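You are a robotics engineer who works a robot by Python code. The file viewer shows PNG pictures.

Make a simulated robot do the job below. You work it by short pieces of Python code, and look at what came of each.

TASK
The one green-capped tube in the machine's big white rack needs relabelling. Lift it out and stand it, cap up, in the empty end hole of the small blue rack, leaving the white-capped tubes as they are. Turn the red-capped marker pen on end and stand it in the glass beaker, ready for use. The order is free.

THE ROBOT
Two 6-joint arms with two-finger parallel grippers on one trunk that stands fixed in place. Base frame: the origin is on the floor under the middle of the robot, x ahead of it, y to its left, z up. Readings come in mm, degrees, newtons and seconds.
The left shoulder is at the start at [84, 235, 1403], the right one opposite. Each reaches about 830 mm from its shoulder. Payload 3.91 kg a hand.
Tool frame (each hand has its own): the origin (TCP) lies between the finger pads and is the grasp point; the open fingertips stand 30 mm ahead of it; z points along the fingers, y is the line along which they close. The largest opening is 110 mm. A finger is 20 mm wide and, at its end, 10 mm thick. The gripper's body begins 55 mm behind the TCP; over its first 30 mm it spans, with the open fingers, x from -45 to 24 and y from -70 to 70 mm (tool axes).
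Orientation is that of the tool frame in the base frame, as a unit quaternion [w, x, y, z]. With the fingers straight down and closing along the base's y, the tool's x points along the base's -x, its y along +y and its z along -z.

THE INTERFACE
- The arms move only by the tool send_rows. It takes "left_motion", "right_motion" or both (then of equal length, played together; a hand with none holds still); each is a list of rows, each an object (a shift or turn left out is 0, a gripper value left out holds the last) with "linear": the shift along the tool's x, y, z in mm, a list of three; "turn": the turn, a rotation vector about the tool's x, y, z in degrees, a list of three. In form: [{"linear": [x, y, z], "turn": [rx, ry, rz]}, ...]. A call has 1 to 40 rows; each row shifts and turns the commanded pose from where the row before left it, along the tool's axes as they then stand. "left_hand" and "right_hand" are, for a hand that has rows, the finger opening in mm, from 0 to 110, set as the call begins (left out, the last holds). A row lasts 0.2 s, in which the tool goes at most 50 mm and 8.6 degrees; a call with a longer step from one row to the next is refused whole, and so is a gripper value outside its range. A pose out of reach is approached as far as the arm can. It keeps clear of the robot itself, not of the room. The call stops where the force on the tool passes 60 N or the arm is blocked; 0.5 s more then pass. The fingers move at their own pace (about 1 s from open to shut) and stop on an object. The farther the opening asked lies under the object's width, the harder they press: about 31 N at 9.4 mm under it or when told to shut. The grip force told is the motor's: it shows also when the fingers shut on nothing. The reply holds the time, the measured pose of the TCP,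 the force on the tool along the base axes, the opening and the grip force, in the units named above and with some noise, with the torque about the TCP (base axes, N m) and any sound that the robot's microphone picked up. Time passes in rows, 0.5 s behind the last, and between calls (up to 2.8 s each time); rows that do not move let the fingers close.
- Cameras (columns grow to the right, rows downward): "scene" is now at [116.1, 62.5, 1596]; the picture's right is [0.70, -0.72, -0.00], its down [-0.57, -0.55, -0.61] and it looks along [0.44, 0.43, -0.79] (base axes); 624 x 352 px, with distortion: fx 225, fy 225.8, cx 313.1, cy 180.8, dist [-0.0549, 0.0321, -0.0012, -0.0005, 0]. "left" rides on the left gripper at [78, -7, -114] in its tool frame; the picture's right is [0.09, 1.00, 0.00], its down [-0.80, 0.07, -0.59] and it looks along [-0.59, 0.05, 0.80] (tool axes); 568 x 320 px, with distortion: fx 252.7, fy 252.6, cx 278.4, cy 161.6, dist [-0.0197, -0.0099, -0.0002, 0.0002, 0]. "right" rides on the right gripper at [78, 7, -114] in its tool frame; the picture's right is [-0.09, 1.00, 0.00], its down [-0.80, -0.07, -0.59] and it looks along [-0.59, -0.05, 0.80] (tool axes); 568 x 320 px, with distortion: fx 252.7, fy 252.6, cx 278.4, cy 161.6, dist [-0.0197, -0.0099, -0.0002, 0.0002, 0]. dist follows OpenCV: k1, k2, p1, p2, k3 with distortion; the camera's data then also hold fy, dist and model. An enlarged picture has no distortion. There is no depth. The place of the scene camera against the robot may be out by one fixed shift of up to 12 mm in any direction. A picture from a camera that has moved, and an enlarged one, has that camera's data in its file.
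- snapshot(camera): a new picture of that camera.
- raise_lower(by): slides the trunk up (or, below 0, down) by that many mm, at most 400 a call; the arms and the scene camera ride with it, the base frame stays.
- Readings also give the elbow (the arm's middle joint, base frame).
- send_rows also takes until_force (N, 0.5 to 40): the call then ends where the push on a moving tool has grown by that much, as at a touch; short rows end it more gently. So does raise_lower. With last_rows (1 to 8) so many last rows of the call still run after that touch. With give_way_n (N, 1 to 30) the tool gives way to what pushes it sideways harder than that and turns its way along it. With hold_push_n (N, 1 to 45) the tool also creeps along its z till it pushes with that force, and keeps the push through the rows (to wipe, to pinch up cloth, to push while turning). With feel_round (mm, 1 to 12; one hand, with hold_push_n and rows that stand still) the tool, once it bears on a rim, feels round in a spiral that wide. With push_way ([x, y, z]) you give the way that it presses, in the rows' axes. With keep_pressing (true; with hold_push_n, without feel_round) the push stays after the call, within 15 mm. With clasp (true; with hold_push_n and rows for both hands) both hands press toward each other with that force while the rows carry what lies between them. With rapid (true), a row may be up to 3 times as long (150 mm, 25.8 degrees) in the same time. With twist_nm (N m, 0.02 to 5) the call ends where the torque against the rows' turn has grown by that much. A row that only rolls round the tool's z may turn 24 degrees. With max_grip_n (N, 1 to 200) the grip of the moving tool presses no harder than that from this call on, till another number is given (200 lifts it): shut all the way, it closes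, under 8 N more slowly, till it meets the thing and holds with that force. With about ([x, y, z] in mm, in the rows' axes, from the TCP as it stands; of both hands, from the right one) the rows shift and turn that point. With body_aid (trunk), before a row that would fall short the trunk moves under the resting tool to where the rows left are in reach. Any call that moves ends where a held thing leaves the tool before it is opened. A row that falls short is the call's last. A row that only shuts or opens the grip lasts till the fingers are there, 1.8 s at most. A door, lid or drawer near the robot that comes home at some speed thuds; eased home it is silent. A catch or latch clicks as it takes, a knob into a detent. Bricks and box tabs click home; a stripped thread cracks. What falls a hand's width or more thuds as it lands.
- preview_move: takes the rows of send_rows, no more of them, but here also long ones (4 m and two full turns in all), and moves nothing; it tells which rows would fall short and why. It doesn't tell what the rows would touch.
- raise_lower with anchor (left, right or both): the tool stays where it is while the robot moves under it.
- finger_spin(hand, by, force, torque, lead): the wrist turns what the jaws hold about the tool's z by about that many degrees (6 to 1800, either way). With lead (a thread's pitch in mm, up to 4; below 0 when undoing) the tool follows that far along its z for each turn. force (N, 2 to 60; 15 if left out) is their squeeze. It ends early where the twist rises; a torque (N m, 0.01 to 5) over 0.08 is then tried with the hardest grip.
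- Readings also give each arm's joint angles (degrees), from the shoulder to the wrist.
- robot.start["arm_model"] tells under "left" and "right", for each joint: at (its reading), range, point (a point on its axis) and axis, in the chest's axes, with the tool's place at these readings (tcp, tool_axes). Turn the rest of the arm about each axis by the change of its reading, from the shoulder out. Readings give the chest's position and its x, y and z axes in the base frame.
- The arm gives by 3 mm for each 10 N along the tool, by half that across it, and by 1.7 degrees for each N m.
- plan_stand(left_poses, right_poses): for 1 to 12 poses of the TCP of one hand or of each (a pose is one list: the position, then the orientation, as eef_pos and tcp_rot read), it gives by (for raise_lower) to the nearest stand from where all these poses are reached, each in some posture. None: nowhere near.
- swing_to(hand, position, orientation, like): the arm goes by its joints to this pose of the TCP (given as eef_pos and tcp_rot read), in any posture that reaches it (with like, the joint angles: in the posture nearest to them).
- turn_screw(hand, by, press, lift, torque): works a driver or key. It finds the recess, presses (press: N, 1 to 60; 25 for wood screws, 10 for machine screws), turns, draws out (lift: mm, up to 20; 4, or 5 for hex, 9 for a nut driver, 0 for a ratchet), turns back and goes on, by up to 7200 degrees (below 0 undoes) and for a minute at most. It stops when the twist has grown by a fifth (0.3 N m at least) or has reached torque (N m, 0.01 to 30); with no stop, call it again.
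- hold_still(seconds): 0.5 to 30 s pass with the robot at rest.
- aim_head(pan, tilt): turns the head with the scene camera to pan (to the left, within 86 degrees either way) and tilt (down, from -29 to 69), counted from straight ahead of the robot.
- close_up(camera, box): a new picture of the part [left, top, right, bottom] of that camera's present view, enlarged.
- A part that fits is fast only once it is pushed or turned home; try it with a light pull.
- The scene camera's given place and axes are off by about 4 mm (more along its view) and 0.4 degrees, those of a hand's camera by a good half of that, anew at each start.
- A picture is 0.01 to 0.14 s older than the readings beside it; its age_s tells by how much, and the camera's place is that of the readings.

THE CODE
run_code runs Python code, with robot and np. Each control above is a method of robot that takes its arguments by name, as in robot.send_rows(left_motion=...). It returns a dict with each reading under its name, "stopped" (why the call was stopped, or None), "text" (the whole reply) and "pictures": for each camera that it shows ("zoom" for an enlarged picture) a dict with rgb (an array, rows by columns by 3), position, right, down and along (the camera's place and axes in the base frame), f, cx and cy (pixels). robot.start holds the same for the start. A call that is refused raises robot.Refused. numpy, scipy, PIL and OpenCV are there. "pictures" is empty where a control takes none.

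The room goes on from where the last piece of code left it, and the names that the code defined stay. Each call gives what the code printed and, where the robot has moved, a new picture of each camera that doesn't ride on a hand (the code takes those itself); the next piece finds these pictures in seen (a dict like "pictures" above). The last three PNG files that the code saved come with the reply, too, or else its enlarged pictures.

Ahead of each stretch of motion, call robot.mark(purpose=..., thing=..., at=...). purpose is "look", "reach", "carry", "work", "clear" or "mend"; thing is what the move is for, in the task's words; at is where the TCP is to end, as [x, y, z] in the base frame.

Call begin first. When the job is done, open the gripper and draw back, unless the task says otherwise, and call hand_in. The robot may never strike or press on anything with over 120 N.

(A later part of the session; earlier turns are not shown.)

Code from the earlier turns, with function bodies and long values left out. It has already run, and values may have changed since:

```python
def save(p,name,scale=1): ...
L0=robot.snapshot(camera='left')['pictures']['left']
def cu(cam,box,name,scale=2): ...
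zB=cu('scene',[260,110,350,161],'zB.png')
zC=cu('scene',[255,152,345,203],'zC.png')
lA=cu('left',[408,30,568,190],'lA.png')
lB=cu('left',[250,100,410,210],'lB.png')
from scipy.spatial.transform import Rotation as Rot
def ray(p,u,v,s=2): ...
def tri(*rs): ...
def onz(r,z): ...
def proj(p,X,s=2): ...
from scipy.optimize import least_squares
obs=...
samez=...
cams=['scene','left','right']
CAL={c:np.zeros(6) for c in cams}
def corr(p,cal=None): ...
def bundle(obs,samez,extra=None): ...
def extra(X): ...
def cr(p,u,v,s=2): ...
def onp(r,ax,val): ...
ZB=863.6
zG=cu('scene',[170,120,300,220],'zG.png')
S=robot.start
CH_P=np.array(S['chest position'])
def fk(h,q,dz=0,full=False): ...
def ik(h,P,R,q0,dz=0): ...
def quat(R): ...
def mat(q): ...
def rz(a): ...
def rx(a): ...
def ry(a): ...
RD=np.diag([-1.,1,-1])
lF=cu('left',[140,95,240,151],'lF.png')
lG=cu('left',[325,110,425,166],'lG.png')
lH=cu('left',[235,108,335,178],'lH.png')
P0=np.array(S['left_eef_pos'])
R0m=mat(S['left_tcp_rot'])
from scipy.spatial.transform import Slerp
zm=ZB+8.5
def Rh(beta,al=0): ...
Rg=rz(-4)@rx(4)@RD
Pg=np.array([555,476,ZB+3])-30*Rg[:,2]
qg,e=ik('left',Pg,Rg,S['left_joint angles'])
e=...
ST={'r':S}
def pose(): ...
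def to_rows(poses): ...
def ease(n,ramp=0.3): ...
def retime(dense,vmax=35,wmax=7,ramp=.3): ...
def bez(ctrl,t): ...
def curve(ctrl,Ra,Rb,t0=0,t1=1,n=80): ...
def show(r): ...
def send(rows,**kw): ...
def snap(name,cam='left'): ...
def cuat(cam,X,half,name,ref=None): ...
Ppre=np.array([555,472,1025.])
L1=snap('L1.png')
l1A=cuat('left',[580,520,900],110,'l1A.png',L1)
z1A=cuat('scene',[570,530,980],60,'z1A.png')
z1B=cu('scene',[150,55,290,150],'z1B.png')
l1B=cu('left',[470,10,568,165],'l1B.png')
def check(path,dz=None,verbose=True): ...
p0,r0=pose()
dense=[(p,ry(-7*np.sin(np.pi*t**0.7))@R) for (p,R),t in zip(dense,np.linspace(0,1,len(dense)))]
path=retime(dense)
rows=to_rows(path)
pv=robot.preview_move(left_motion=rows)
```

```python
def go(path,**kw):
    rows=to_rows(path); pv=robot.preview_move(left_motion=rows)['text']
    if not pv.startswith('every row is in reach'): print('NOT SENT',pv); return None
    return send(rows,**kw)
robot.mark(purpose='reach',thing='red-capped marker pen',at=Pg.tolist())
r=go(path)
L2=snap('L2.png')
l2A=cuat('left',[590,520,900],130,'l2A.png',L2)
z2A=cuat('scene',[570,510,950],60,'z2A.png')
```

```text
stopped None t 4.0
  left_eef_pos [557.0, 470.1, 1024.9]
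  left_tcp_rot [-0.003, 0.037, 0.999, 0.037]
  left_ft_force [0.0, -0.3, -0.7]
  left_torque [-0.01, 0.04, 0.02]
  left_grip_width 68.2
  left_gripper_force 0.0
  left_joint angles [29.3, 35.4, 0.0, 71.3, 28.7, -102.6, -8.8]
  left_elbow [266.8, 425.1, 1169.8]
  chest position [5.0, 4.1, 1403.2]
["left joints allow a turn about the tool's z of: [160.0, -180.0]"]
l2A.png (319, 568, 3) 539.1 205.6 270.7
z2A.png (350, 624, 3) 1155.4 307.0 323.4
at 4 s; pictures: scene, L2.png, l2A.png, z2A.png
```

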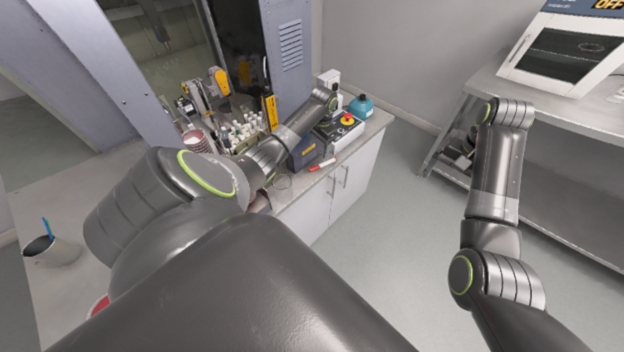

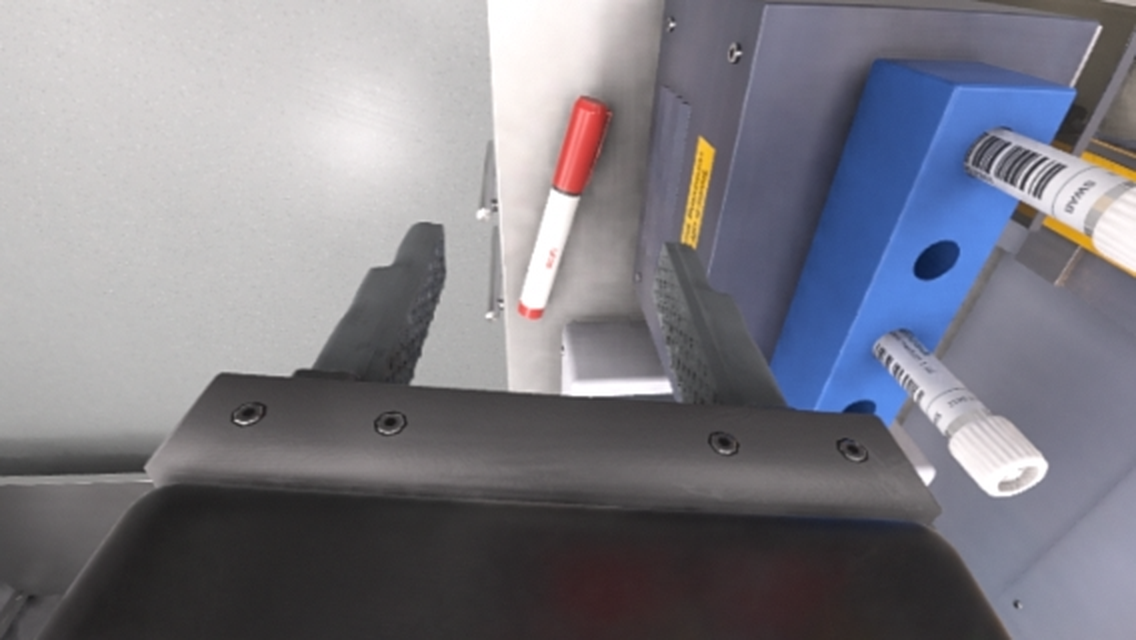

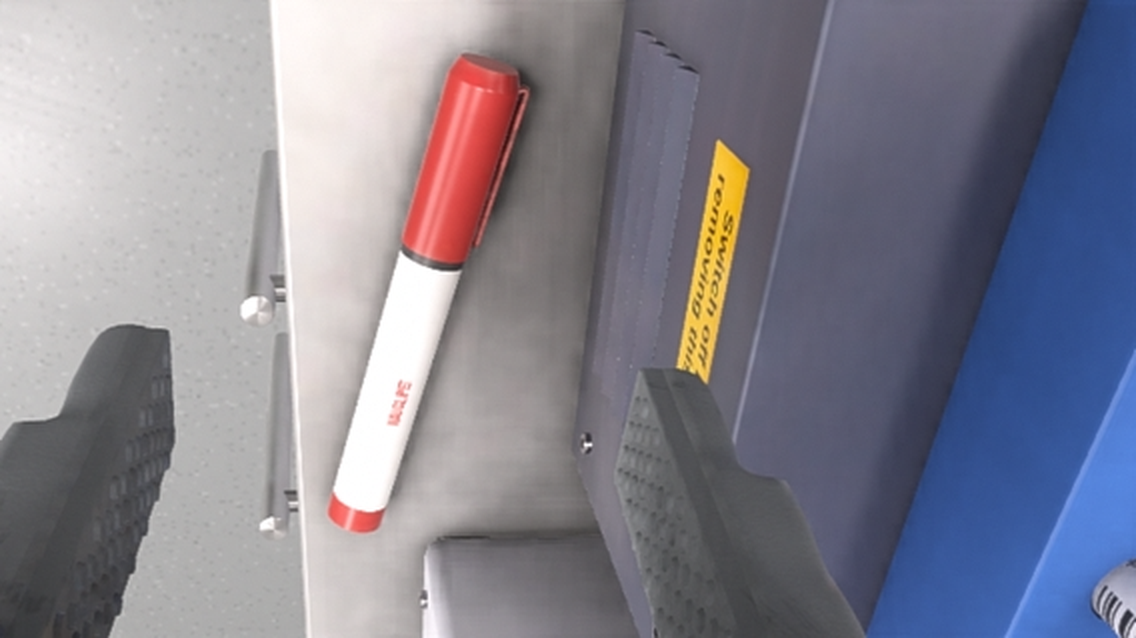

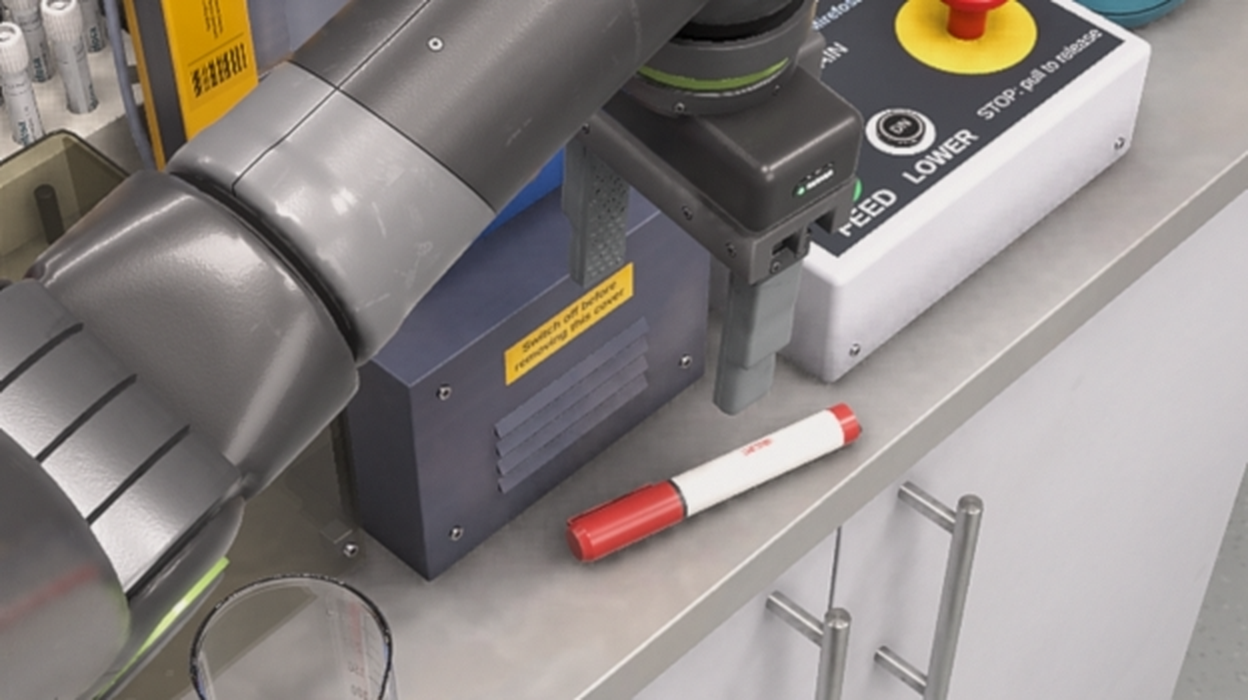

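```python
def add(n,*o): obs.setdefault(n,[]).extend(o)
add('boxT',(l1A,714,133),(L2,766,4))
add('blueT',(l1A,902,271),(L2,957,86))
add('blueB',(l1A,860,201),(L2,876,59))
add('blueT2',(l1A,1060,278),(L2,1076,90),(zB,314,368))
add('s1',(l1A,686,171),(L2,733,52))
add('s2',(l1A,607,581))
add('s3',(l1A,583,434),(l2A,585,443))
add('s4',(l1A,644,63),(L2,670,24))
add('hd1',(l1A,331,296),(l2A,257,310))
add('hd2',(l1A,328,476),(l2A,273,526))
add('cs',(l1A,447,548),(l2A,423,599))
add('boxB',(l1B,80,233))
add('mcap',(lH,636,84),(l1A,521,155),(l2A,489,63),(zC,757,259))
add('bh2',(lB,710,428),(z1A,471,234),(L2,936,259))
add('green',(l1B,1108,186)); add('w4',(l1B,967,375)); add('w5',(l1B,907,455)); add('w6',(l1B,852,526)); add('w7',(l1B,881,592))
add('h1',(l1B,894,237)); add('h2',(l1B,1018,50)); add('h4',(l1B,996,328))
add('bt1',(l1A,1054,485),(l1B,382,601))
samez.append(['blueT','blueT2','bh2'])
X=bundle(obs,samez,extra)
z2B=cu('scene',[165,50,305,170],'z2B.png'); z2B['cam']='scene'
l2B=cu('left',[390,90,568,260],'l2B.png'); l2B['cam']='left'
```

```text
code6:68: RuntimeWarning: invalid value encountered in sqrt
  cov=np.linalg.inv(s.jac.T@s.jac); sd=np.sqrt(np.diag(cov))
scene [-4.57, 2.11, 5.31, -0.31, -0.15, -0.28] [1.52, 1.26, 1.58, 0.1, 0.11, 0.18]
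left [1.96, -0.82, -5.05, -0.19, -0.03, 0.06] [nan, nan, nan, 0.09, 0.09, 0.18]
right [0.08, -0.31, 0.76, 0.04, -0.05, -0.02] [1.82, 1.69, 1.96, 0.2, 0.18, 0.2]
green [425.7 834.3 954.9] [1.5 3.5 3.1] [[-1.2, -1.4], [1.3, 1.7], [-3.7, -2.2]]
w1 [422.  856.4 962.6] [2.2 6.  5. ] [[-0.8, -0.8], [-0.9, 0.0]]
w2 [455.1 863.7 956.8] [1.9 4.4 3.7] [[-0.3, -0.4], [-0.3, 0.0]]
w3 [453.6 892.6 959.2] [2.8 7.3 5.7] [[-0.3, -0.5], [-0.3, -0.0]]
w4 [488.  837.2 952.7] [3.1 6.8 6.1] [[-1.4, -2.8], [2.1, 1.6], [-5.7, -3.0]]
w5 [519.8 839.7 950.8] [5.1 9.6 8.4] [[-2.0, -2.3], [1.7, 2.7], [-5.2, -3.7]]
w6 [550.7 839.6 950.7] [ 6.3 11.4  9.8] [[0.7, -3.1], [3.1, 1.5], [-4.6, -4.1]]
w7 [576.6 864.9 957.1] [3.1 5.1 4.2] [[-1.3, -2.9], [1.2, 2.1], [-4.0, -3.8]]
w8 [394.7 897.2 955.1] [1.6 4.  3.1] [[0.7, 0.6], [1.5, 0.1]]
h1 [457.6 837.2 896. ] [1.5 3.1 3. ] [[-0.2, -0.9], [2.0, 0.7], [-2.8, -1.2]]
h2 [396.1 835.3 898.1] [1.3 2.8 2.8] [[-0.5, -1.1], [2.2, 0.7], [-3.7, -1.0]]
h3 [488.3 869.9 895.7] [1.9 3.7 3.4] [[0.4, -0.1], [0.5, -0.1]]
h4 [487.9 901.1 897.3] [1.8 3.5 3. ] [[0.3, -1.0], [2.3, 0.8], [-2.7, -1.6]]
boxT [486.4 535.8 974.4] [0.5 0.9 1.2] [[0.1, -0.9], [2.9, 0.2], [1.1, -1.4], [-1.3, -3.4], [-1.6, 0.7]]
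boxB [486.  535.6 862. ] [0.7 1.  1.8] [[1.1, -0.2], [0.6, 1.0], [-0.1, -1.8]]
blueT [ 500.2  573.8 1013.2] [0.5 0.9 1.1] [[-0.3, -2.5], [2.4, 2.1], [-1.9, -4.1], [-2.5, 0.1]]
blueB [499.9 574.1 976.9] [0.5 0.9 1.3] [[0.3, -1.4], [2.4, 1.8], [-1.3, -3.1], [-1.4, 0.1]]
s1 [500.7 533.8 963.1] [0.5 0.8 1.3] [[1.4, -0.2], [1.0, 1.8], [-0.5, -3.3], [0.6, 0.0]]
s2 [634.2 533.4 964.5] [1.2 0.9 1.6] [[1.3, -1.9], [0.7, 1.6], [-0.4, -3.7]]
s3 [635.2 533.6 882.1] [1.  0.9 1.8] [[1.2, -1.0], [1.6, 1.5], [-0.7, -1.1], [-0.5, -1.9]]
s4 [500.9 533.9 881. ] [0.6 0.9 1.6] [[1.3, -0.4], [1.9, 1.4], [-0.6, -2.2], [-0.2, -0.3]]
led1 [ 338.1  742.3 1041.8] [1.  2.6 2.2] [[-0.4, -0.5], [-0.5, 0.1]]
led2 [ 334.1  734.  1042. ] [1.  2.4 2.1] [[0.2, -0.0], [0.6, -0.1]]
hinge [360.5 575.7 996.2] [0.7 1.2 1.7] [[0.5, -0.3], [0.4, -0.4]]
g1 [ 377.8  506.8 1257.8] [0.7 0.6 0.6] [[0.1, 0.3], [0.4, 0.5]]
g2 [ 377.9  486.3 1257.8] [0.6 0.4 0.6] [[0.1, -0.7], [-0.1, -0.6]]
g3 [ 378.   436.3 1257.9] [0.4 0.2 0.4] [[-0.0, 0.0], [0.0, 0.3]]
g4 [ 377.8  415.5 1257.9] [0.4 0.3 0.4] [[-0.1, 0.1], [-0.0, 0.4]]
hd1 [631.3 436.4 794.3] [1.2 1.  2.2] [[-0.2, 3.3], [3.1, 2.7], [0.7, -0.6], [-0.9, -2.5], [-3.1, -4.0]]
hd2 [723.8 436.5 793.3] [1.6 1.  2.2] [[0.3, 2.0], [1.8, 2.5], [-0.9, -2.1], [-1.5, -2.3]]
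cs [692.3 488.1 880.2] [1.3 0.9 1.9] [[-0.9, 2.2], [-1.3, -1.6], [0.4, 2.2], [-0.5, -2.7], [-1.4, -1.8]]
blueT2 [ 500.   610.1 1013.2] [0.6 0.9 0.9] [[0.1, -2.0], [-0.9, 0.2], [0.2, -1.7]]
mcap [536.3 501.3 870.5] [0.6 0.9 1.8] [[3.1, 3.3], [0.4, -1.7], [-2.9, -0.7], [0.3, -0.0]]
bh2 [ 549.3  590.8 1015. ] [0.9 1.1 1.1] [[0.9, 0.3], [1.1, -0.8], [0.1, -1.8]]
bt1 [ 377.8  462.2 1271.8] [nan  0. nan] [[-0.4, 0.8], [0.3, -0.7]]
z2B.png (350, 624, 3) 644.7 540.2 380.8
l2B.png (319, 568, 3) 447.0 6.6 133.8
at 4 s; pictures: z2B.png, l2B.png
```

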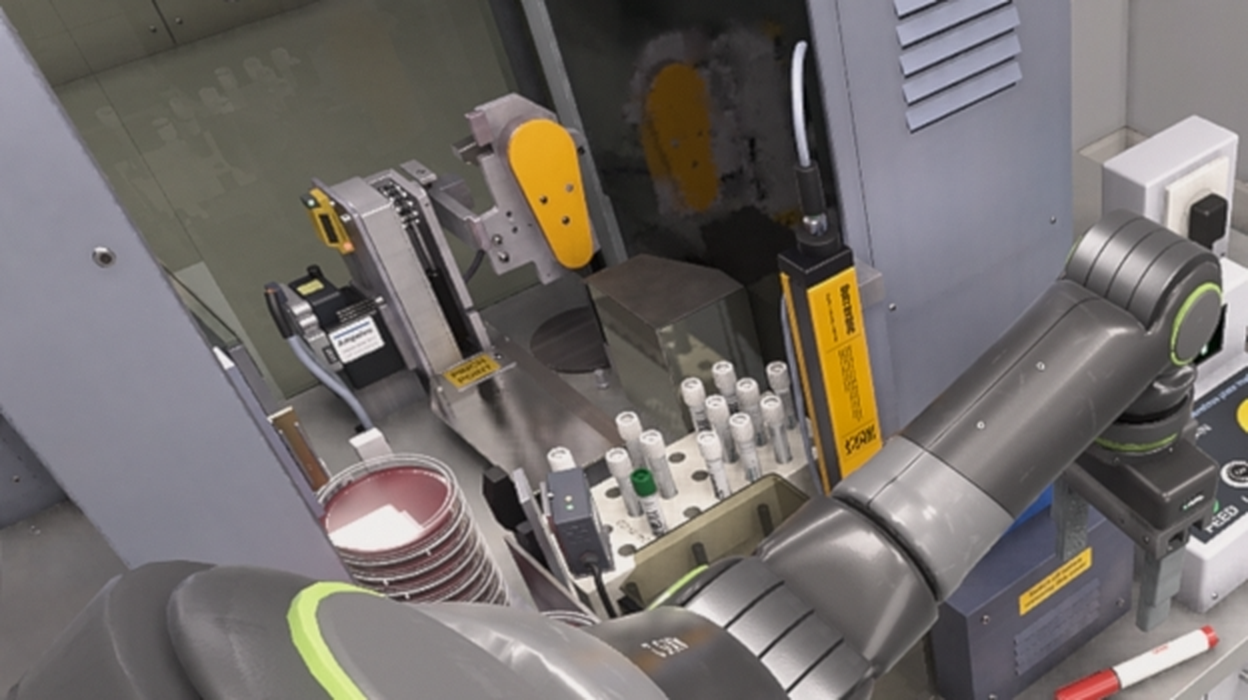

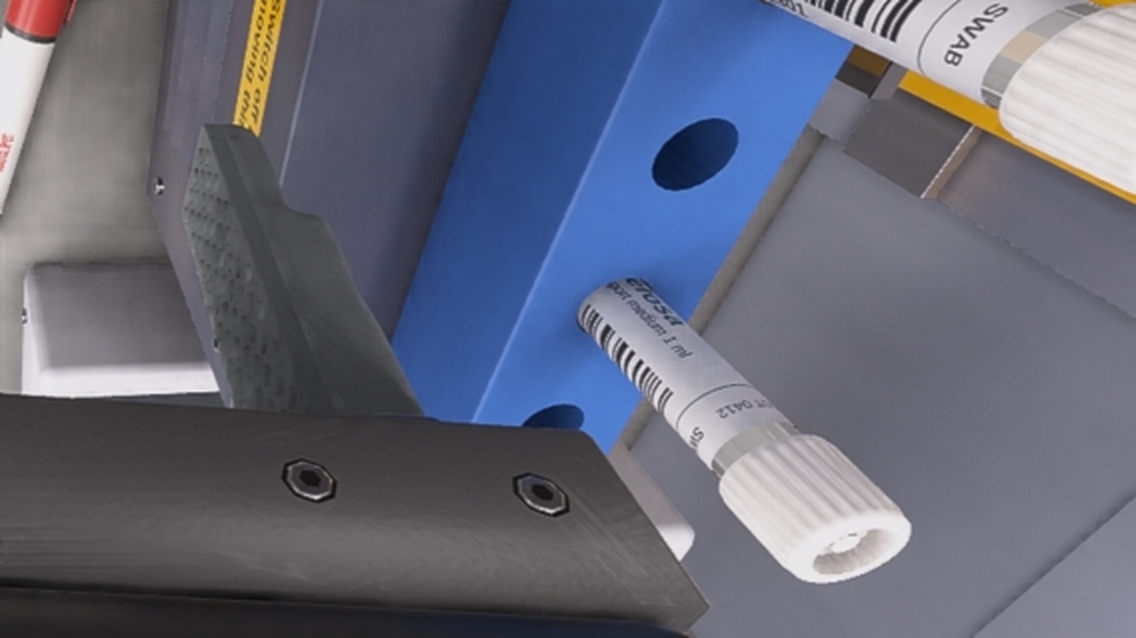

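```python
obs['bt1']=[(l1A,1054,485),(zB,386,209)]
X=bundle(obs,samez,extra)
ZB=X['boxB'][2]; print('ZB',ZB)
zm=ZB+9
print('marker',onz(cr(l2A,489,63),zm),onz(cr(l2A,354,514),zm),'clip',onz(cr(l2A,530,92),zm),onz(cr(l2A,479,246),zm))
print('box top edge',[onz(cr(l2A,*q),X['boxT'][2]) for q in [(831,0),(737,440)]])
print('yellow post',[onp(cr(z2B,*q),1,724) for q in [(806,272),(852,248)]],[onp(cr(z2B,*q),1,742) for q in [(808,165),(802,43)]])
print('pillar screw',tri(cr(z2B,892,307),cr(L2,1017,605),cr(L1,955,417)))
print('left pillar edge',[onp(cr(z2B,*q),1,795) for q in [(0,20),(350,580)]],[onp(cr(z2B,*q),1,740) for q in [(0,20),(350,580)]])
print('petri',[ (z,onz(cr(zG,551,445),z),onz(cr(zG,748,435),z)) for z in (970,990,1010)])
print('petri3',[ (z,onz(cr(zG,255,120),z),onz(cr(zG,425,110),z)) for z in (1010,1030,1050,1070)])
```

```text
scene [-2.03, 2.54, 0.99, -0.17, -0.26, -0.71] [1.55, 2.22, 2.56, 0.12, 0.1, 0.21]
left [1.66, -0.29, -7.61, -0.35, 0.13, -0.38] [0.54, 1.44, 2.14, 0.08, 0.08, 0.22]
right [0.52, 0.7, 0.69, -0.21, 0.04, 0.05] [1.84, 1.88, 1.94, 0.24, 0.18, 0.21]
green [421.7 830.2 960.2] [1.6 2.7 3.4] [[0.3, -0.6], [0.4, 1.6], [-0.4, -3.4]]
w1 [420.8 861.7 960.3] [1.8 2.8 3.4] [[-1.4, 0.9], [-0.4, 2.1]]
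w2 [451.5 862.2 960.3] [1.8 2.7 3.4] [[-0.1, 0.5], [0.1, 0.6]]
w3 [450.8 894.1 960.3] [1.9 2.9 3.4] [[-0.3, 0.8], [0.1, 1.1]]
w4 [482.3 830.8 960.2] [1.8 2.6 3.4] [[-0.6, -1.4], [0.6, 1.2], [-2.7, -4.8]]
w5 [512.9 831.7 960.2] [1.9 2.7 3.4] [[-1.5, -1.3], [-0.0, 2.8], [-2.1, -5.0]]
w6 [542.8 831.6 960.3] [1.9 2.7 3.4] [[0.0, -0.8], [1.4, 1.0], [-2.0, -5.8]]
w7 [573.1 864.7 960.3] [2.1 2.8 3.4] [[-1.1, -0.7], [0.4, 2.7], [-3.2, -2.6]]
w8 [390.5 892.8 960.2] [1.7 3.  3.4] [[2.4, 0.9], [2.3, 0.2]]
h1 [453.9 834.2 900.9] [1.6 2.4 3.4] [[0.4, -0.3], [1.3, 0.8], [-0.8, -1.5]]
h2 [393.1 833.7 900.9] [1.6 2.3 3.3] [[0.1, -0.2], [2.0, 0.8], [-1.5, -0.9]]
h3 [484.1 866.9 901. ] [1.8 2.5 3.4] [[0.4, 0.4], [0.6, 0.2]]
h4 [484.1 899.5 900.9] [1.8 2.7 3.4] [[0.6, 0.3], [2.2, 1.3], [-0.6, -0.9]]
boxT [485.3 535.1 978. ] [1.  0.9 2.5] [[-0.7, -0.9], [-0.1, 0.1], [0.2, -1.4], [-2.4, -3.1], [0.5, 1.1]]
boxB [485.5 535.1 865. ] [1.  1.  2.8] [[-0.0, -0.1], [-0.3, 0.8], [0.1, -1.7]]
blueT [ 499.1  574.  1015.5] [1.  0.9 2.4] [[-1.6, -0.7], [1.0, 1.0], [-1.4, -4.2], [-0.1, 1.7]]
blueB [499.1 574.3 978.7] [1.  0.9 2.5] [[-0.4, 0.9], [0.7, 0.8], [-1.2, -3.1], [-0.1, 1.9]]
s1 [499.9 533.6 966. ] [1.  0.9 2.6] [[0.3, 0.3], [-0.7, 1.5], [-0.5, -2.9], [2.7, 1.3]]
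s2 [635.1 534.9 966.1] [1.2 0.9 2.6] [[1.4, 0.1], [-0.2, 1.6], [0.1, -2.7]]
s3 [635.2 534.5 884.5] [1.2 0.9 2.7] [[0.0, 0.7], [0.4, 1.2], [-0.5, -0.8], [1.7, -0.3]]
s4 [500.1 533.4 884.3] [1.  1.  2.7] [[-0.1, -0.3], [0.3, 0.9], [-0.7, -2.4], [1.2, -0.0]]
led1 [ 335.6  741.4 1043.9] [1.3 2.4 3.1] [[0.1, 0.1], [0.1, 0.0]]
led2 [ 331.6  733.2 1043.8] [1.3 2.4 3.2] [[0.8, 0.7], [0.7, 0.2]]
hinge [359.6 575.2 997.7] [1.1 1.3 2.8] [[0.3, -0.0], [0.2, -0.2]]
g1 [ 377.   507.2 1259.9] [0.9 0.7 2.4] [[-0.0, 0.4], [0.1, 0.5]]
g2 [ 377.2  486.5 1259.9] [0.8 0.6 2.4] [[0.0, -0.8], [-0.2, -0.4]]
g3 [ 377.6  436.1 1260.1] [0.8 0.6 2.4] [[0.0, 0.1], [0.1, -0.0]]
g4 [ 377.6  415.2 1260.2] [0.8 0.6 2.4] [[0.1, 0.1], [0.1, -0.0]]
hd1 [633.3 437.2 795.7] [1.3 0.9 3. ] [[-0.3, 0.4], [2.6, 3.1], [0.7, 0.4], [-0.0, -1.3], [-0.1, -1.2]]
hd2 [726.  437.5 795.3] [1.6 0.9 3.1] [[0.8, 0.1], [0.2, 3.0], [-1.2, -1.0], [-0.1, -0.2]]
cs [694.3 489.6 881.5] [1.4 0.9 2.7] [[-0.2, -0.3], [-0.4, 0.3], [-0.7, 2.6], [-0.3, -1.5], [0.8, 0.5]]
blueT2 [ 498.7  610.  1015.6] [1.1 1.  2.4] [[-0.4, -1.3], [0.7, 2.3], [-0.0, 0.1]]
mcap [535.9 501.2 873.5] [1.  0.9 2.8] [[0.3, 2.3], [0.1, -1.9], [-0.7, 0.3], [-1.1, 0.7]]
bh2 [ 549.4  592.4 1015.8] [1.1 1.  2.4] [[0.8, -0.3], [0.8, 1.1], [-0.1, 0.5]]
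bt1 [ 520.   597.1 1066.1] [1.7 1.6 3. ] [[0.1, -0.4], [0.4, -0.4]]
ZB 865.0381205210065
marker [535.7 501.3 874. ] [665.6 467.9 874. ] clip [542.2 511.7 874. ] [580.6 501.5 874. ]
box top edge [array([503.3, 535.2, 978. ]), array([577.4, 536.6, 978. ])]
yellow post [array([ 529. ,  724. , 1126.7]), array([ 567.2,  724. , 1127.5])] [array([ 555.8,  742. , 1181. ]), array([ 565.9,  742. , 1250.9])]
pillar screw (array([ 537.8,  606.3, 1132.3]), [30.1, 65.6, 36.3])
left pillar edge [array([ 204.6,  795. , 1353. ]), array([ 206.1,  795. , 1024.9])] [array([ 197.9,  740. , 1371.1]), array([ 199.2,  740. , 1067.6])]
petri [(970, array([227.2, 612.9, 970. ]), array([300.7, 548.3, 970. ])), (990, array([223.6, 595.3, 990. ]), array([294.7, 532.7, 990. ])), (1010, array([ 219.9,  577.6, 1010. ]), array([ 288.7,  517.2, 1010. ]))]
petri3 [(1010, array([ 224.9,  893.5, 1010. ]), array([ 296.2,  834.3, 1010. ])), (1030, array([ 221.1,  865.1, 1030. ]), array([ 289.9,  807.9, 1030. ])), (1050, array([ 217.3,  836.6, 1050. ]), array([ 283.7,  781.4, 1050. ])), (1070, array([ 213.5,  808.1, 1070. ]), array([ 277.4,  755. , 1070. ]))]
at 4 s; pictures: none, as the robot has not moved
```

```python
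l2F=cu('left',[170,95,270,151],'l2F.png'); l2F['cam']='left'
l2G=cu('left',[295,105,395,161],'l2G.png'); l2G['cam']='left'
P2,R2=pose()
for p,(P,R) in ((L0,(P0,R0m)),(L2,(P2,R2))):
    print(R.T@(p['position']-P),np.round(R.T@p['along'],4).tolist(),np.round(R.T@p['right'],4).tolist())
```

```text
l2F.png (319, 568, 3) 1426.4 615.2 378.5
l2G.png (319, 568, 3) 1426.4 -93.7 322.0
[  77.9   -7.1 -111.1] [-0.5916, 0.0518, 0.8045] [0.0879, 0.9962, 0.0006]
[  78.1   -7.  -113.6] [-0.5934, 0.054, 0.803] [0.0887, 0.9961, -0.0015]
at 4 s; pictures: l2F.png, l2G.png
```

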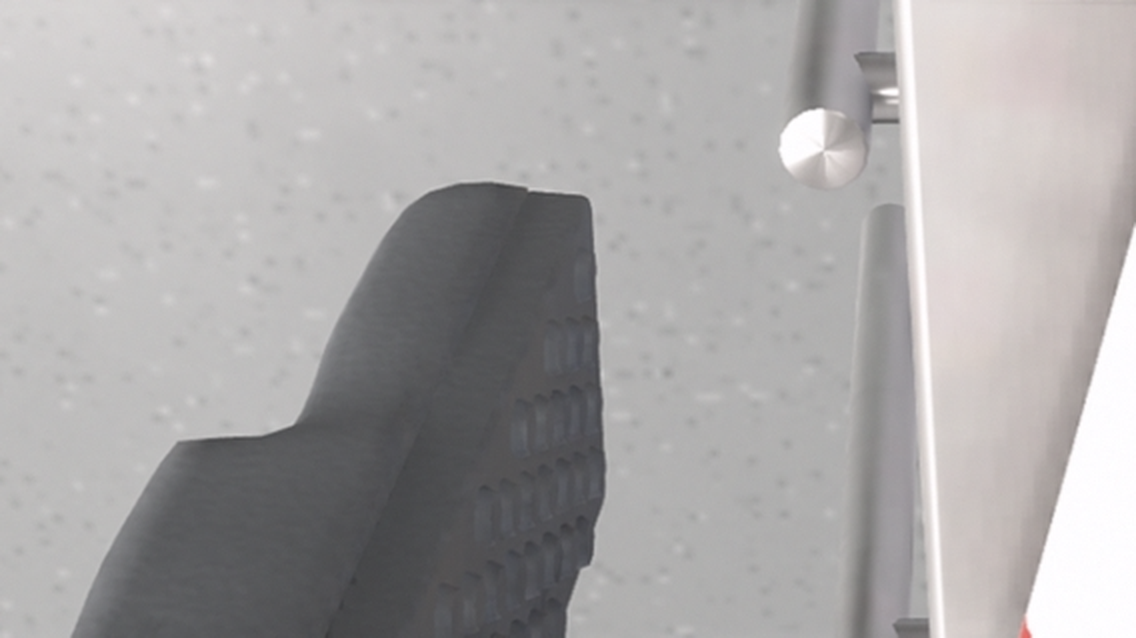

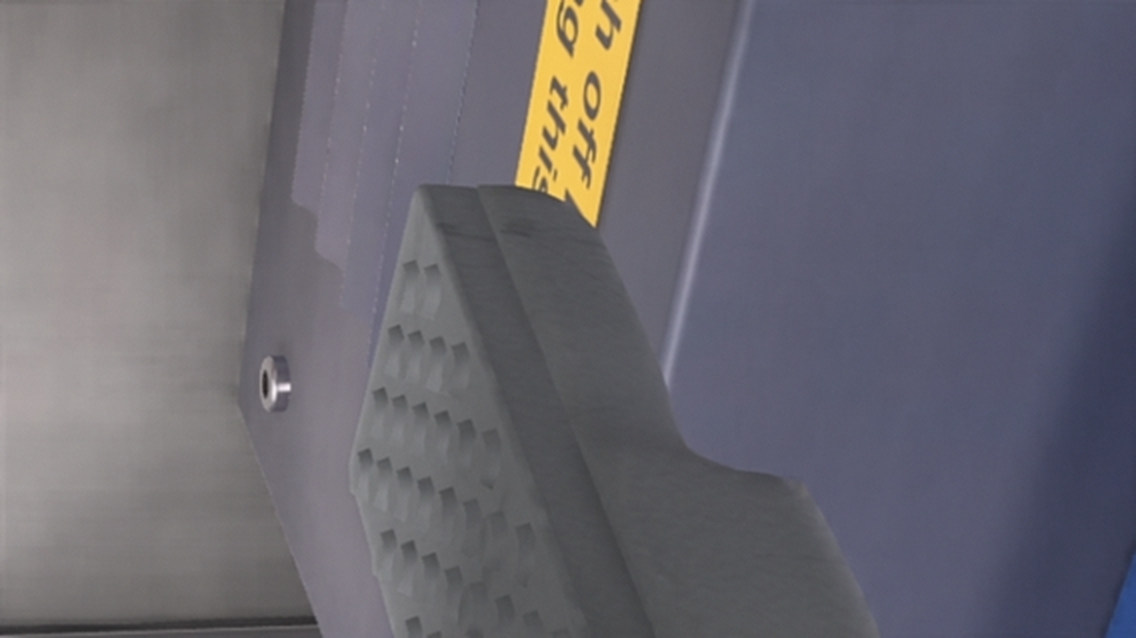

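```python
CT=dict(position=R2.T@(L2['position']-P2),right=R2.T@L2['right'],down=R2.T@L2['down'],along=R2.T@L2['along'])
def intool(p): q=dict(p); q.update(CT); return q
def shifted(r,dy): return (r[0]-np.array([0,dy,0]),r[1])
a=tri(shifted(ray(intool(lF),549,168),-55.1),shifted(ray(intool(l2F),591,196),-34.1),shifted(ray(intool(lG),436,160),55.1),shifted(ray(intool(l2G),415,184),34.1))
b=tri(shifted(ray(intool(lF),591,465),-55.1),shifted(ray(intool(l2F),606,475),-34.1),shifted(ray(intool(lG),346,440),55.1),shifted(ray(intool(l2G),350,460),34.1))
print(a,b)
print(tri(shifted(ray(intool(lF),486,161),-55.1),shifted(ray(intool(l2F),528,189),-34.1)),tri(shifted(ray(intool(lG),497,161),55.1),shifted(ray(intool(l2G),476,186),34.1)))
for p in (L0,lA,lF,L1,l1A,l1B,L2,l2A,l2F): print(p['position'],np.round(p['along'],4).tolist(),p['age_s'])
print(robot.snapshot(camera='left')['text'])
```

```text
(array([ 7.2, -1.1, 29.2]), [0.2, 0.2, 0.2, 0.2]) (array([-11.3,  -1. ,  29.3]), [0.3, 0.8, 0.6, 0.3])
(array([ 6. , -5.4, 32.2]), [0.0, 0.0]) (array([ 6.5,  3.1, 31. ]), [0.0, 0.0])
[ 323.9  454.3 1305.2] [0.59, 0.0502, -0.8058] 0.029
[ 323.9  454.3 1305.2] [0.59, 0.0502, -0.8058] 0.029
[ 323.9  454.3 1305.2] [0.59, 0.0502, -0.8058] 0.029
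[ 381.7  460.5 1268.3] [0.6062, 0.0506, -0.7937] 0.018
[ 381.7  460.5 1268.3] [0.6062, 0.0506, -0.7937] 0.018
[ 381.7  460.5 1268.3] [0.6062, 0.0506, -0.7937] 0.018
[ 479.   460.5 1138.4] [0.5932, 0.0695, -0.802] 0.016
[ 479.   460.5 1138.4] [0.5932, 0.0695, -0.802] 0.016
[ 479.   460.5 1138.4] [0.5932, 0.0695, -0.802] 0.016
taken
at 4 s; pictures: none, as the robot has not moved
```

```python
VIEW={}
def vkey(p): return (p['cam'],)+tuple(np.round(p['position'],1))
def corr(p,cal=None,view=None):
    c=(cal or CAL)[p['cam']]+(view if view is not None else VIEW).get(vkey(p),0)
    R=np.array([p['right'],p['down'],p['along']]).T
    q=dict(p); q['position']=p['position']+R@c[:3]
    R2_=R@Rot.from_rotvec(np.radians(c[3:])).as_matrix()
    q['right'],q['down'],q['along']=R2_.T
    return q
RCT=np.array([CT['right'],CT['down'],CT['along']]).T
tip_cam=RCT.T@(np.array([-2.0,-1.05,29.5])-CT['position'])
def bundle(obs,samez,extra=None,quiet=()):
    names=[n for n in obs if len(obs[n])>1 or any(n in g for g in samez)]
    vs=sorted({vkey(p) for n in names for p,_,_ in obs[n]})
    X0=np.array([X[n] if n in X else (tri(*[cr(p,u,v) for p,u,v in obs[n]])[0] if len(obs[n])>1 else onz(cr(*obs[n][0]),950)) for n in names])
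    o=18+6*len(vs)
    def res(x):
        cal={c:x[6*i:6*i+6] for i,c in enumerate(cams)}
        view={k:x[18+6*i:24+6*i] for i,k in enumerate(vs)}
        Y=dict(zip(names,x[o:].reshape(-1,3)))
        r=[]; cache={}
        for n in names:
            for p,u,v in obs[n]:
                if id(p) not in cache: cache[id(p)]=corr(p,cal,view)
                r+=list((proj(cache[id(p)],Y[n])-[u,v])/1.3)
        for c in cams:
            s=(8,0.4) if c=='scene' else (2.5,0.3)
            r+=list(cal[c][:3]/s[0])+list(cal[c][3:]/s[1])
        for k in vs: r+=list(view[k][:3]/0.7)+list(view[k][3:]/0.08)
        c=cal['left']; t=CT['position']+RCT@(c[:3]+Rot.from_rotvec(np.radians(c[3:])).apply(tip_cam))
        r+=list((t-[0,0,30])/0.3)
        for g in samez:
            z=np.array([Y[n][2] for n in g]); r+=list((z-z.mean())/0.5)
        if extra: r+=extra(Y)
        return np.array(r)
    s=least_squares(res,np.r_[np.concatenate([CAL[c] for c in cams]),np.concatenate([VIEW.get(k,np.zeros(6)) for k in vs]),X0.ravel()],max_nfev=15)
    sd=np.sqrt(np.diag(np.linalg.inv(s.jac.T@s.jac)))
    for i,c in enumerate(cams):
        CAL[c]=s.x[6*i:6*i+6]; print(c,np.round(CAL[c],2).tolist())
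    for i,k in enumerate(vs):
        VIEW[k]=s.x[18+6*i:24+6*i]; print([str(a) for a in k],np.round(VIEW[k],2).tolist())
    Y=dict(zip(names,s.x[o:].reshape(-1,3)))
    for i,n in enumerate(names): print(n,Y[n],sd[o+3*i:o+3+3*i],round(max(np.abs(proj(corr(p),Y[n])-[u,v]).max() for p,u,v in obs[n]),1))
    return Y
def extra(X):
    return list((X['boxT'][:2]-X['boxB'][:2])/0.5)+list((X['blueT'][:2]-X['blueB'][:2])/0.5)+list((X['s1'][:2]-X['s4'][:2])/0.5)+list((X['s2'][:2]-X['s3'][:2])/0.5)
X=bundle(obs,samez,extra)
ZB=X['boxB'][2]; zm=ZB+9
print('marker',onz(cr(l2A,489,63),zm),onz(cr(l2A,354,514),zm),'clip',onz(cr(l2A,530,92),zm),onz(cr(l2A,479,246),zm))
print('box top edge',[onz(cr(l2A,*q),X['boxT'][2]) for q in [(831,0),(737,440)]])
print('bench edge',[onz(cr(l2A,*q),ZB) for q in [(272,0),(306,636)]])
print('louvre',tri(cr(l2A,682,68),cr(lH,815,166)))
print('rail',[R0m.T@(X[g]-P0) for g in ('g1','g2','g3','g4')])
xr=np.mean([(R0m.T@(X[g]-P0))[0] for g in ('g1','g2','g3','g4')])
print([onp(ray(corr(intool(L2)),*q),0,xr) for q in [(222,374),(143,470),(880,414),(940,520)]])
```

```text
scene [-2.9, 4.67, 7.07, -0.25, -0.13, -0.25]
left [1.37, -2.16, -0.81, -0.14, -0.07, 0.05]
right [0.24, -0.54, 3.23, -0.06, -0.22, -0.07]
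['left', '323.9', '454.3', '1305.2'] [0.18, 0.34, -0.53, -0.09, 0.06, 0.04]
['left', '381.7', '460.5', '1268.3'] [0.13, -0.38, 0.35, 0.02, -0.02, -0.05]
['left', '479.0', '460.5', '1138.4'] [-0.32, 0.16, -0.13, 0.06, -0.05, 0.02]
['right', '521.1', '57.5', '1265.7'] [0.02, -0.04, 0.25, -0.0, -0.02, -0.0]
['scene', '116.1', '62.3', '1596.0'] [0.06, 0.04, 0.01, -0.01, 0.01, 0.0]
['scene', '116.1', '62.5', '1596.0'] [-0.08, -0.01, 0.04, -0.0, -0.02, -0.01]
green [426.9 833.2 951.6] [1.5 2.5 2.3] 0.7
w1 [426.6 865.6 951.7] [1.7 2.8 2.3] 1.9
w2 [457.6 865.8 951.6] [1.7 2.8 2.3] 0.4
w3 [457.2 898.  951.6] [1.8 3.  2.3] 0.7
w4 [488.  833.5 951.6] [1.7 2.6 2.3] 1.3
w5 [518.7 834.  951.5] [1.8 2.6 2.3] 1.6
w6 [549.1 833.7 951.6] [1.9 2.6 2.3] 1.9
w7 [579.1 866.4 951.6] [2.1 2.8 2.3] 1.2
w8 [396.4 897.4 951.5] [1.7 3.  2.3] 1.3
h1 [458.1 834.  894.8] [1.6 2.5 2.5] 0.9
h2 [397.3 834.2 894.9] [1.5 2.5 2.5] 0.9
h3 [488.8 867.2 894.8] [1.8 2.8 2.6] 0.8
h4 [488.7 899.  894.8] [1.9 2.9 2.5] 1.2
boxT [487.3 534.8 971.8] [0.8 0.7 1.3] 1.6
boxB [487.2 534.9 858.8] [0.9 0.9 1.9] 0.7
blueT [ 501.5  573.2 1009.4] [0.8 0.8 1.1] 1.0
blueB [501.4 573.6 972.7] [0.8 0.8 1.3] 0.8
s1 [501.8 532.9 959.9] [0.8 0.8 1.4] 1.8
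s2 [636.1 533.1 960.1] [1.3 1.  1.4] 0.8
s3 [636.2 532.8 878.4] [1.3 1.  1.8] 1.4
s4 [501.8 533.  878.3] [0.9 0.8 1.8] 0.5
led1 [ 339.8  743.2 1037.6] [1.2 2.3 2. ] 0.4
led2 [ 335.8  735.  1037.4] [1.2 2.2 1.9] 0.4
hinge [362.3 576.1 991.6] [0.8 1.2 1.7] 0.6
g1 [ 379.4  506.7 1254.2] [1.  1.  0.9] 0.5
g2 [ 379.5  486.1 1254.1] [0.9 0.8 0.8] 0.7
g3 [ 379.6  435.9 1254.1] [0.7 0.7 0.7] 0.1
g4 [ 379.4  415.1 1254.2] [0.7 0.7 0.7] 0.2
hd1 [633.5 435.9 789. ] [1.4 1.  2.2] 2.1
hd2 [725.9 435.7 788.3] [1.8 1.2 2.2] 1.0
cs [694.4 487.6 875.5] [1.6 1.1 1.9] 1.4
blueT2 [ 501.1  608.9 1009.5] [0.9 1.  1.2] 1.0
mcap [537.2 500.6 867.3] [1.  0.8 1.8] 1.4
bh2 [ 552.2  591.3 1009.7] [1.1 1.  1.2] 0.7
bt1 [ 520.7  594.2 1061.8] [1.5 1.5 1.9] 0.5
marker [537.1 500.9 867.8] [665.9 466.4 867.8] clip [543.7 511.2 867.8] [581.8 500.7 867.8]
box top edge [array([505.6, 534.9, 971.8]), array([579.3, 535.5, 971.8])]
bench edge [array([525.1, 450.3, 858.8]), array([722.4, 449.2, 858.8])]
louvre (array([527.2, 531.9, 916.5]), [0.3, 0.3])
rail [array([ 22.3,  45.3, -60.3]), array([ 22.2,  24.8, -60.2]), array([ 22.1, -25.4, -60.1]), array([ 22.3, -46.2, -60.1])]
[array([ 22.2, -54. , -54.2]), array([ 22.2, -54.7, -72.8]), array([ 22.2,  54.5, -54.1]), array([ 22.2,  52.7, -74.2])]
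at 4 s; pictures: none, as the robot has not moved
```

```python
Rg=rz(-4)@rx(3)@RD
Pg=np.array([556.5,478,862.5])-30*Rg[:,2]
robot.mark(purpose='reach',thing='red-capped marker pen',at=Pg.tolist())
p0,r0=pose()
r=go(retime(curve([p0,Pg+[0,0,70],Pg+[0,0,20]],r0,Rg,0,.7),vmax=28),left_hand=74)
p0,r0=pose(); print(p0-Pg)
if r and r['stopped'] is None and np.linalg.norm((p0-Pg)[:2])<2.5:
    r=go(retime(curve([p0,Pg+[0,0,12],Pg],r0,Rg,0,.5),vmax=5,ramp=.2),until_force=5)
    print(pose()[0]-Pg)
L3=snap('L3.png')
l3A=cuat('left',[556,485,868],90,'l3A.png',L3)
z3A=cuat('scene',[570,490,900],55,'z3A.png')
```

```text
stopped None t 6.3
  left_eef_pos [554.4, 478.0, 913.9]
  left_tcp_rot [0.001, 0.038, 0.999, 0.029]
  left_ft_force [0.6, 0.8, 0.2]
  left_torque [0.04, -0.03, 0.0]
  left_grip_width 74.6
  left_gripper_force 0.0
  left_joint angles [29.0, 30.1, 0.0, 51.5, 25.0, -83.1, -15.5]
  left_elbow [267.1, 394.0, 1151.7]
  chest position [5.2, 3.9, 1403.2]
["left joints allow a turn about the tool's z of: [150.0, -180.0]"]
[-2.   1.6 21.4]
l3A.png (319, 568, 3) 792.5 269.4 295.5
z3A.png (350, 624, 3) 1269.3 289.7 275.4
at 6 s; pictures: scene, L3.png, l3A.png, z3A.png
```

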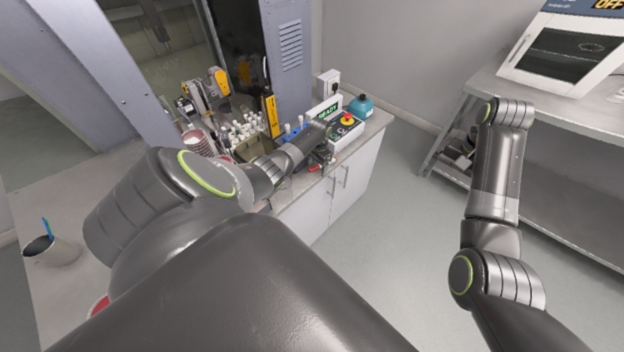

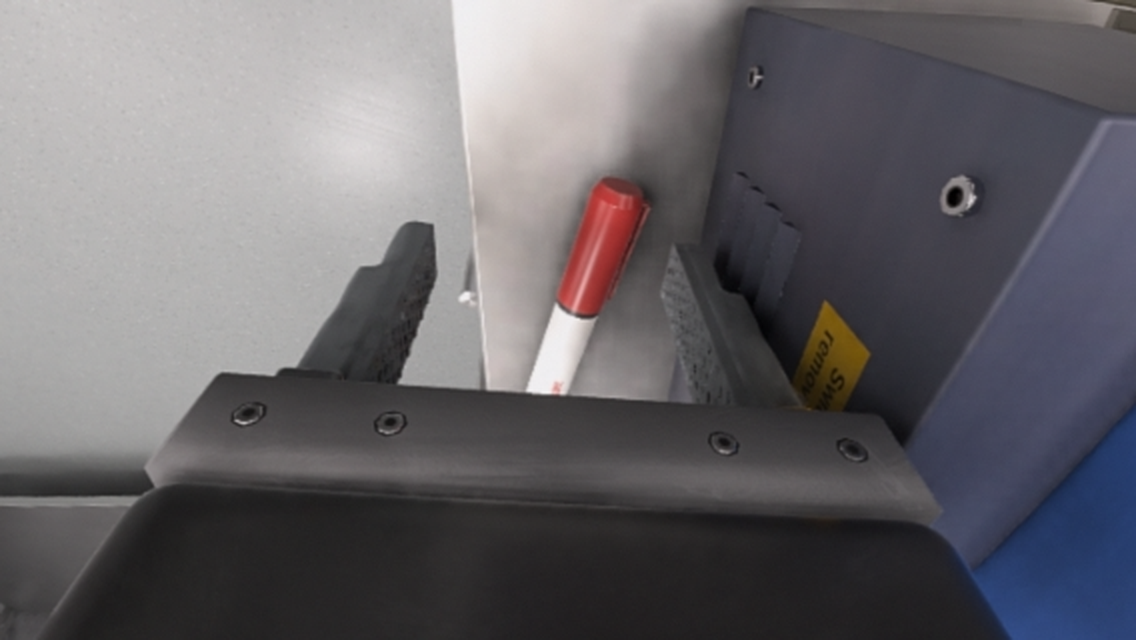

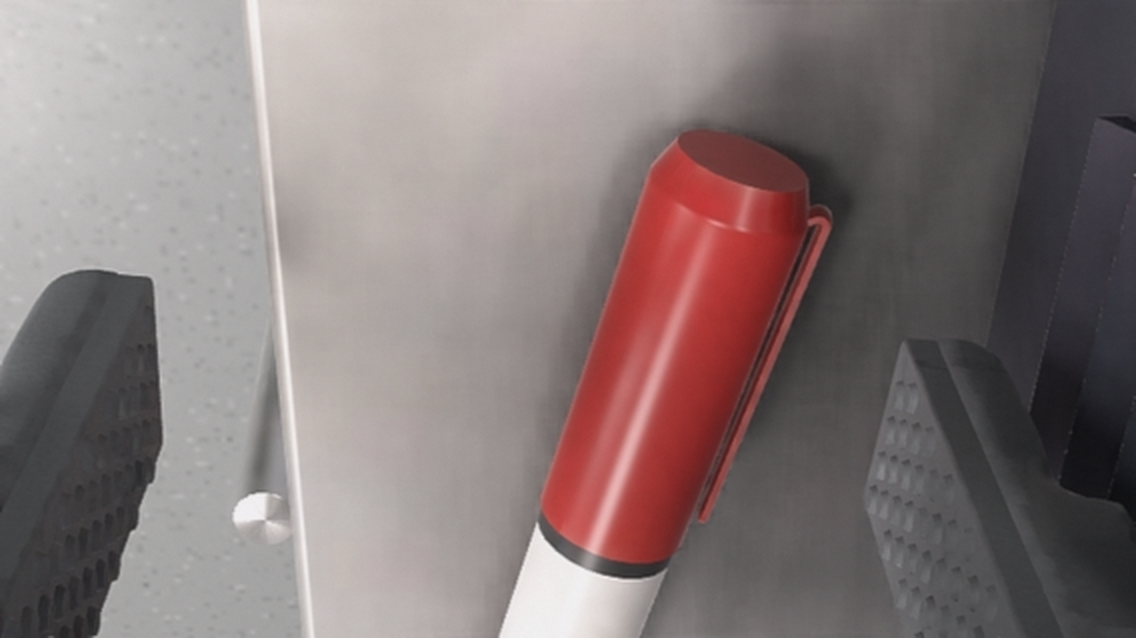

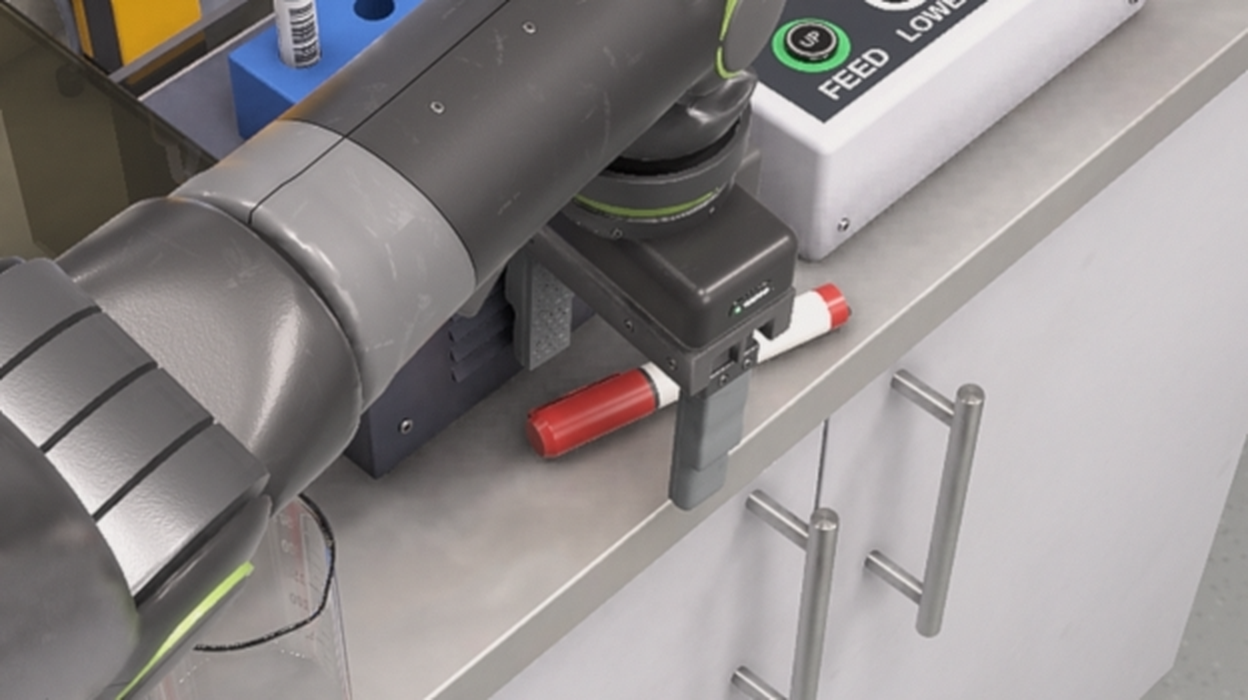

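```python
add('mcap',(l3A,743,160)); add('s1',(L3,956,196)); add('s4',(L3,754,77)); add('boxT',(L3,1104,119)); add('boxB',(L3,748,8)); add('hd1',(l3A,263,518))
import io,contextlib
with contextlib.redirect_stdout(io.StringIO()): X=bundle(obs,samez,extra)
for n in ('mcap','boxB','boxT','green','bh2'): print(n,X[n])
print(VIEW[vkey(L3)].tolist())
P3,R3=pose(); print('cam in tool',R3.T@(L3['position']-P3))
print('clip',onz(cr(l3A,832,215),X['mcap'][2]),onz(cr(l3A,711,520),X['mcap'][2]))
c=corr(L3); Rc=np.array([c['right'],c['down'],c['along']]).T
print('tip centre by camera',c['position']+Rc@tip_cam,'by reading',P3+30*R3[:,2])
```

```text
mcap [538.  501.9 866.1]
boxB [487.6 535.8 858. ]
boxT [487.7 535.6 971.1]
green [427.  835.1 951.3]
bh2 [ 552.8  592.4 1009.1]
[-0.8088904389335666, -0.018264243645305676, -0.37805397805622337, 0.07896499793143567, -0.056817158288106934, 0.0394873762828326]
cam in tool [  76.6   -6.7 -111.6]
clip [544.2 512.2 866.1] [583.6 502.3 866.1]
tip centre by camera [555.7 478.6 882.1] by reading [554.5 479.7 884. ]
at 6 s; pictures: none, as the robot has not moved
```

```python
def tipcam(p):
    c=corr(p); Rc=np.array([c['right'],c['down'],c['along']]).T; return c['position']+Rc@tip_cam
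p0,r0=pose()
Pg=p0+[1,0,-21]
robot.mark(purpose='reach',thing='red-capped marker pen',at=Pg.tolist())
r=go(retime(curve([p0,Pg],r0,r0),vmax=5,ramp=.15),until_force=5)
if r['stopped'] is None:
    r=send([{'linear':[0,0,0],'turn':[0,0,0]}],left_hand=0,max_grip_n=7.5)
L4=snap('L4.png'); print(tipcam(L4))
l4A=cuat('left',[556,480,868],90,'l4A.png',L4)
z4A=cuat('scene',[570,490,900],55,'z4A.png')
```

```text
stopped None t 7.8
  left_eef_pos [557.5, 478.0, 891.9]
  left_tcp_rot [0.001, 0.037, 0.999, 0.029]
  left_ft_force [-0.3, 0.0, -0.6]
  left_torque [-0.03, 0.02, 0.0]
  left_grip_width 74.6
  left_gripper_force 0.0
  left_joint angles [30.6, 29.0, 0.0, 45.0, 24.1, -78.4, -17.2]
  left_elbow [280.5, 388.8, 1153.4]
  chest position [5.4, 3.9, 1403.2]
["left joints allow a turn about the tool's z of: [150.0, -190.0]"]
stopped None t 12.9
  left_eef_pos [556.6, 472.1, 890.9]
  left_tcp_rot [-0.002, 0.032, 0.999, 0.018]
  left_ft_force [-3.5, -11.4, 0.0]
  left_torque [-0.33, 0.06, 0.05]
  left_grip_width 48.3
  left_gripper_force 5.6
  left_joint angles [31.1, 28.9, 0.0, 43.7, 25.1, -78.5, -17.2]
  left_elbow [280.8, 389.8, 1153.9]
  chest position [6.6, -0.4, 1402.5]
["left joints allow a turn about the tool's z of: [150.0, -190.0]"]
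[557.7 473.7 859.1]
l4A.png (319, 568, 3) 786.0 256.9 245.8
z4A.png (350, 624, 3) 1269.3 295.3 275.4
at 15 s; pictures: scene, L4.png, l4A.png, z4A.png
```

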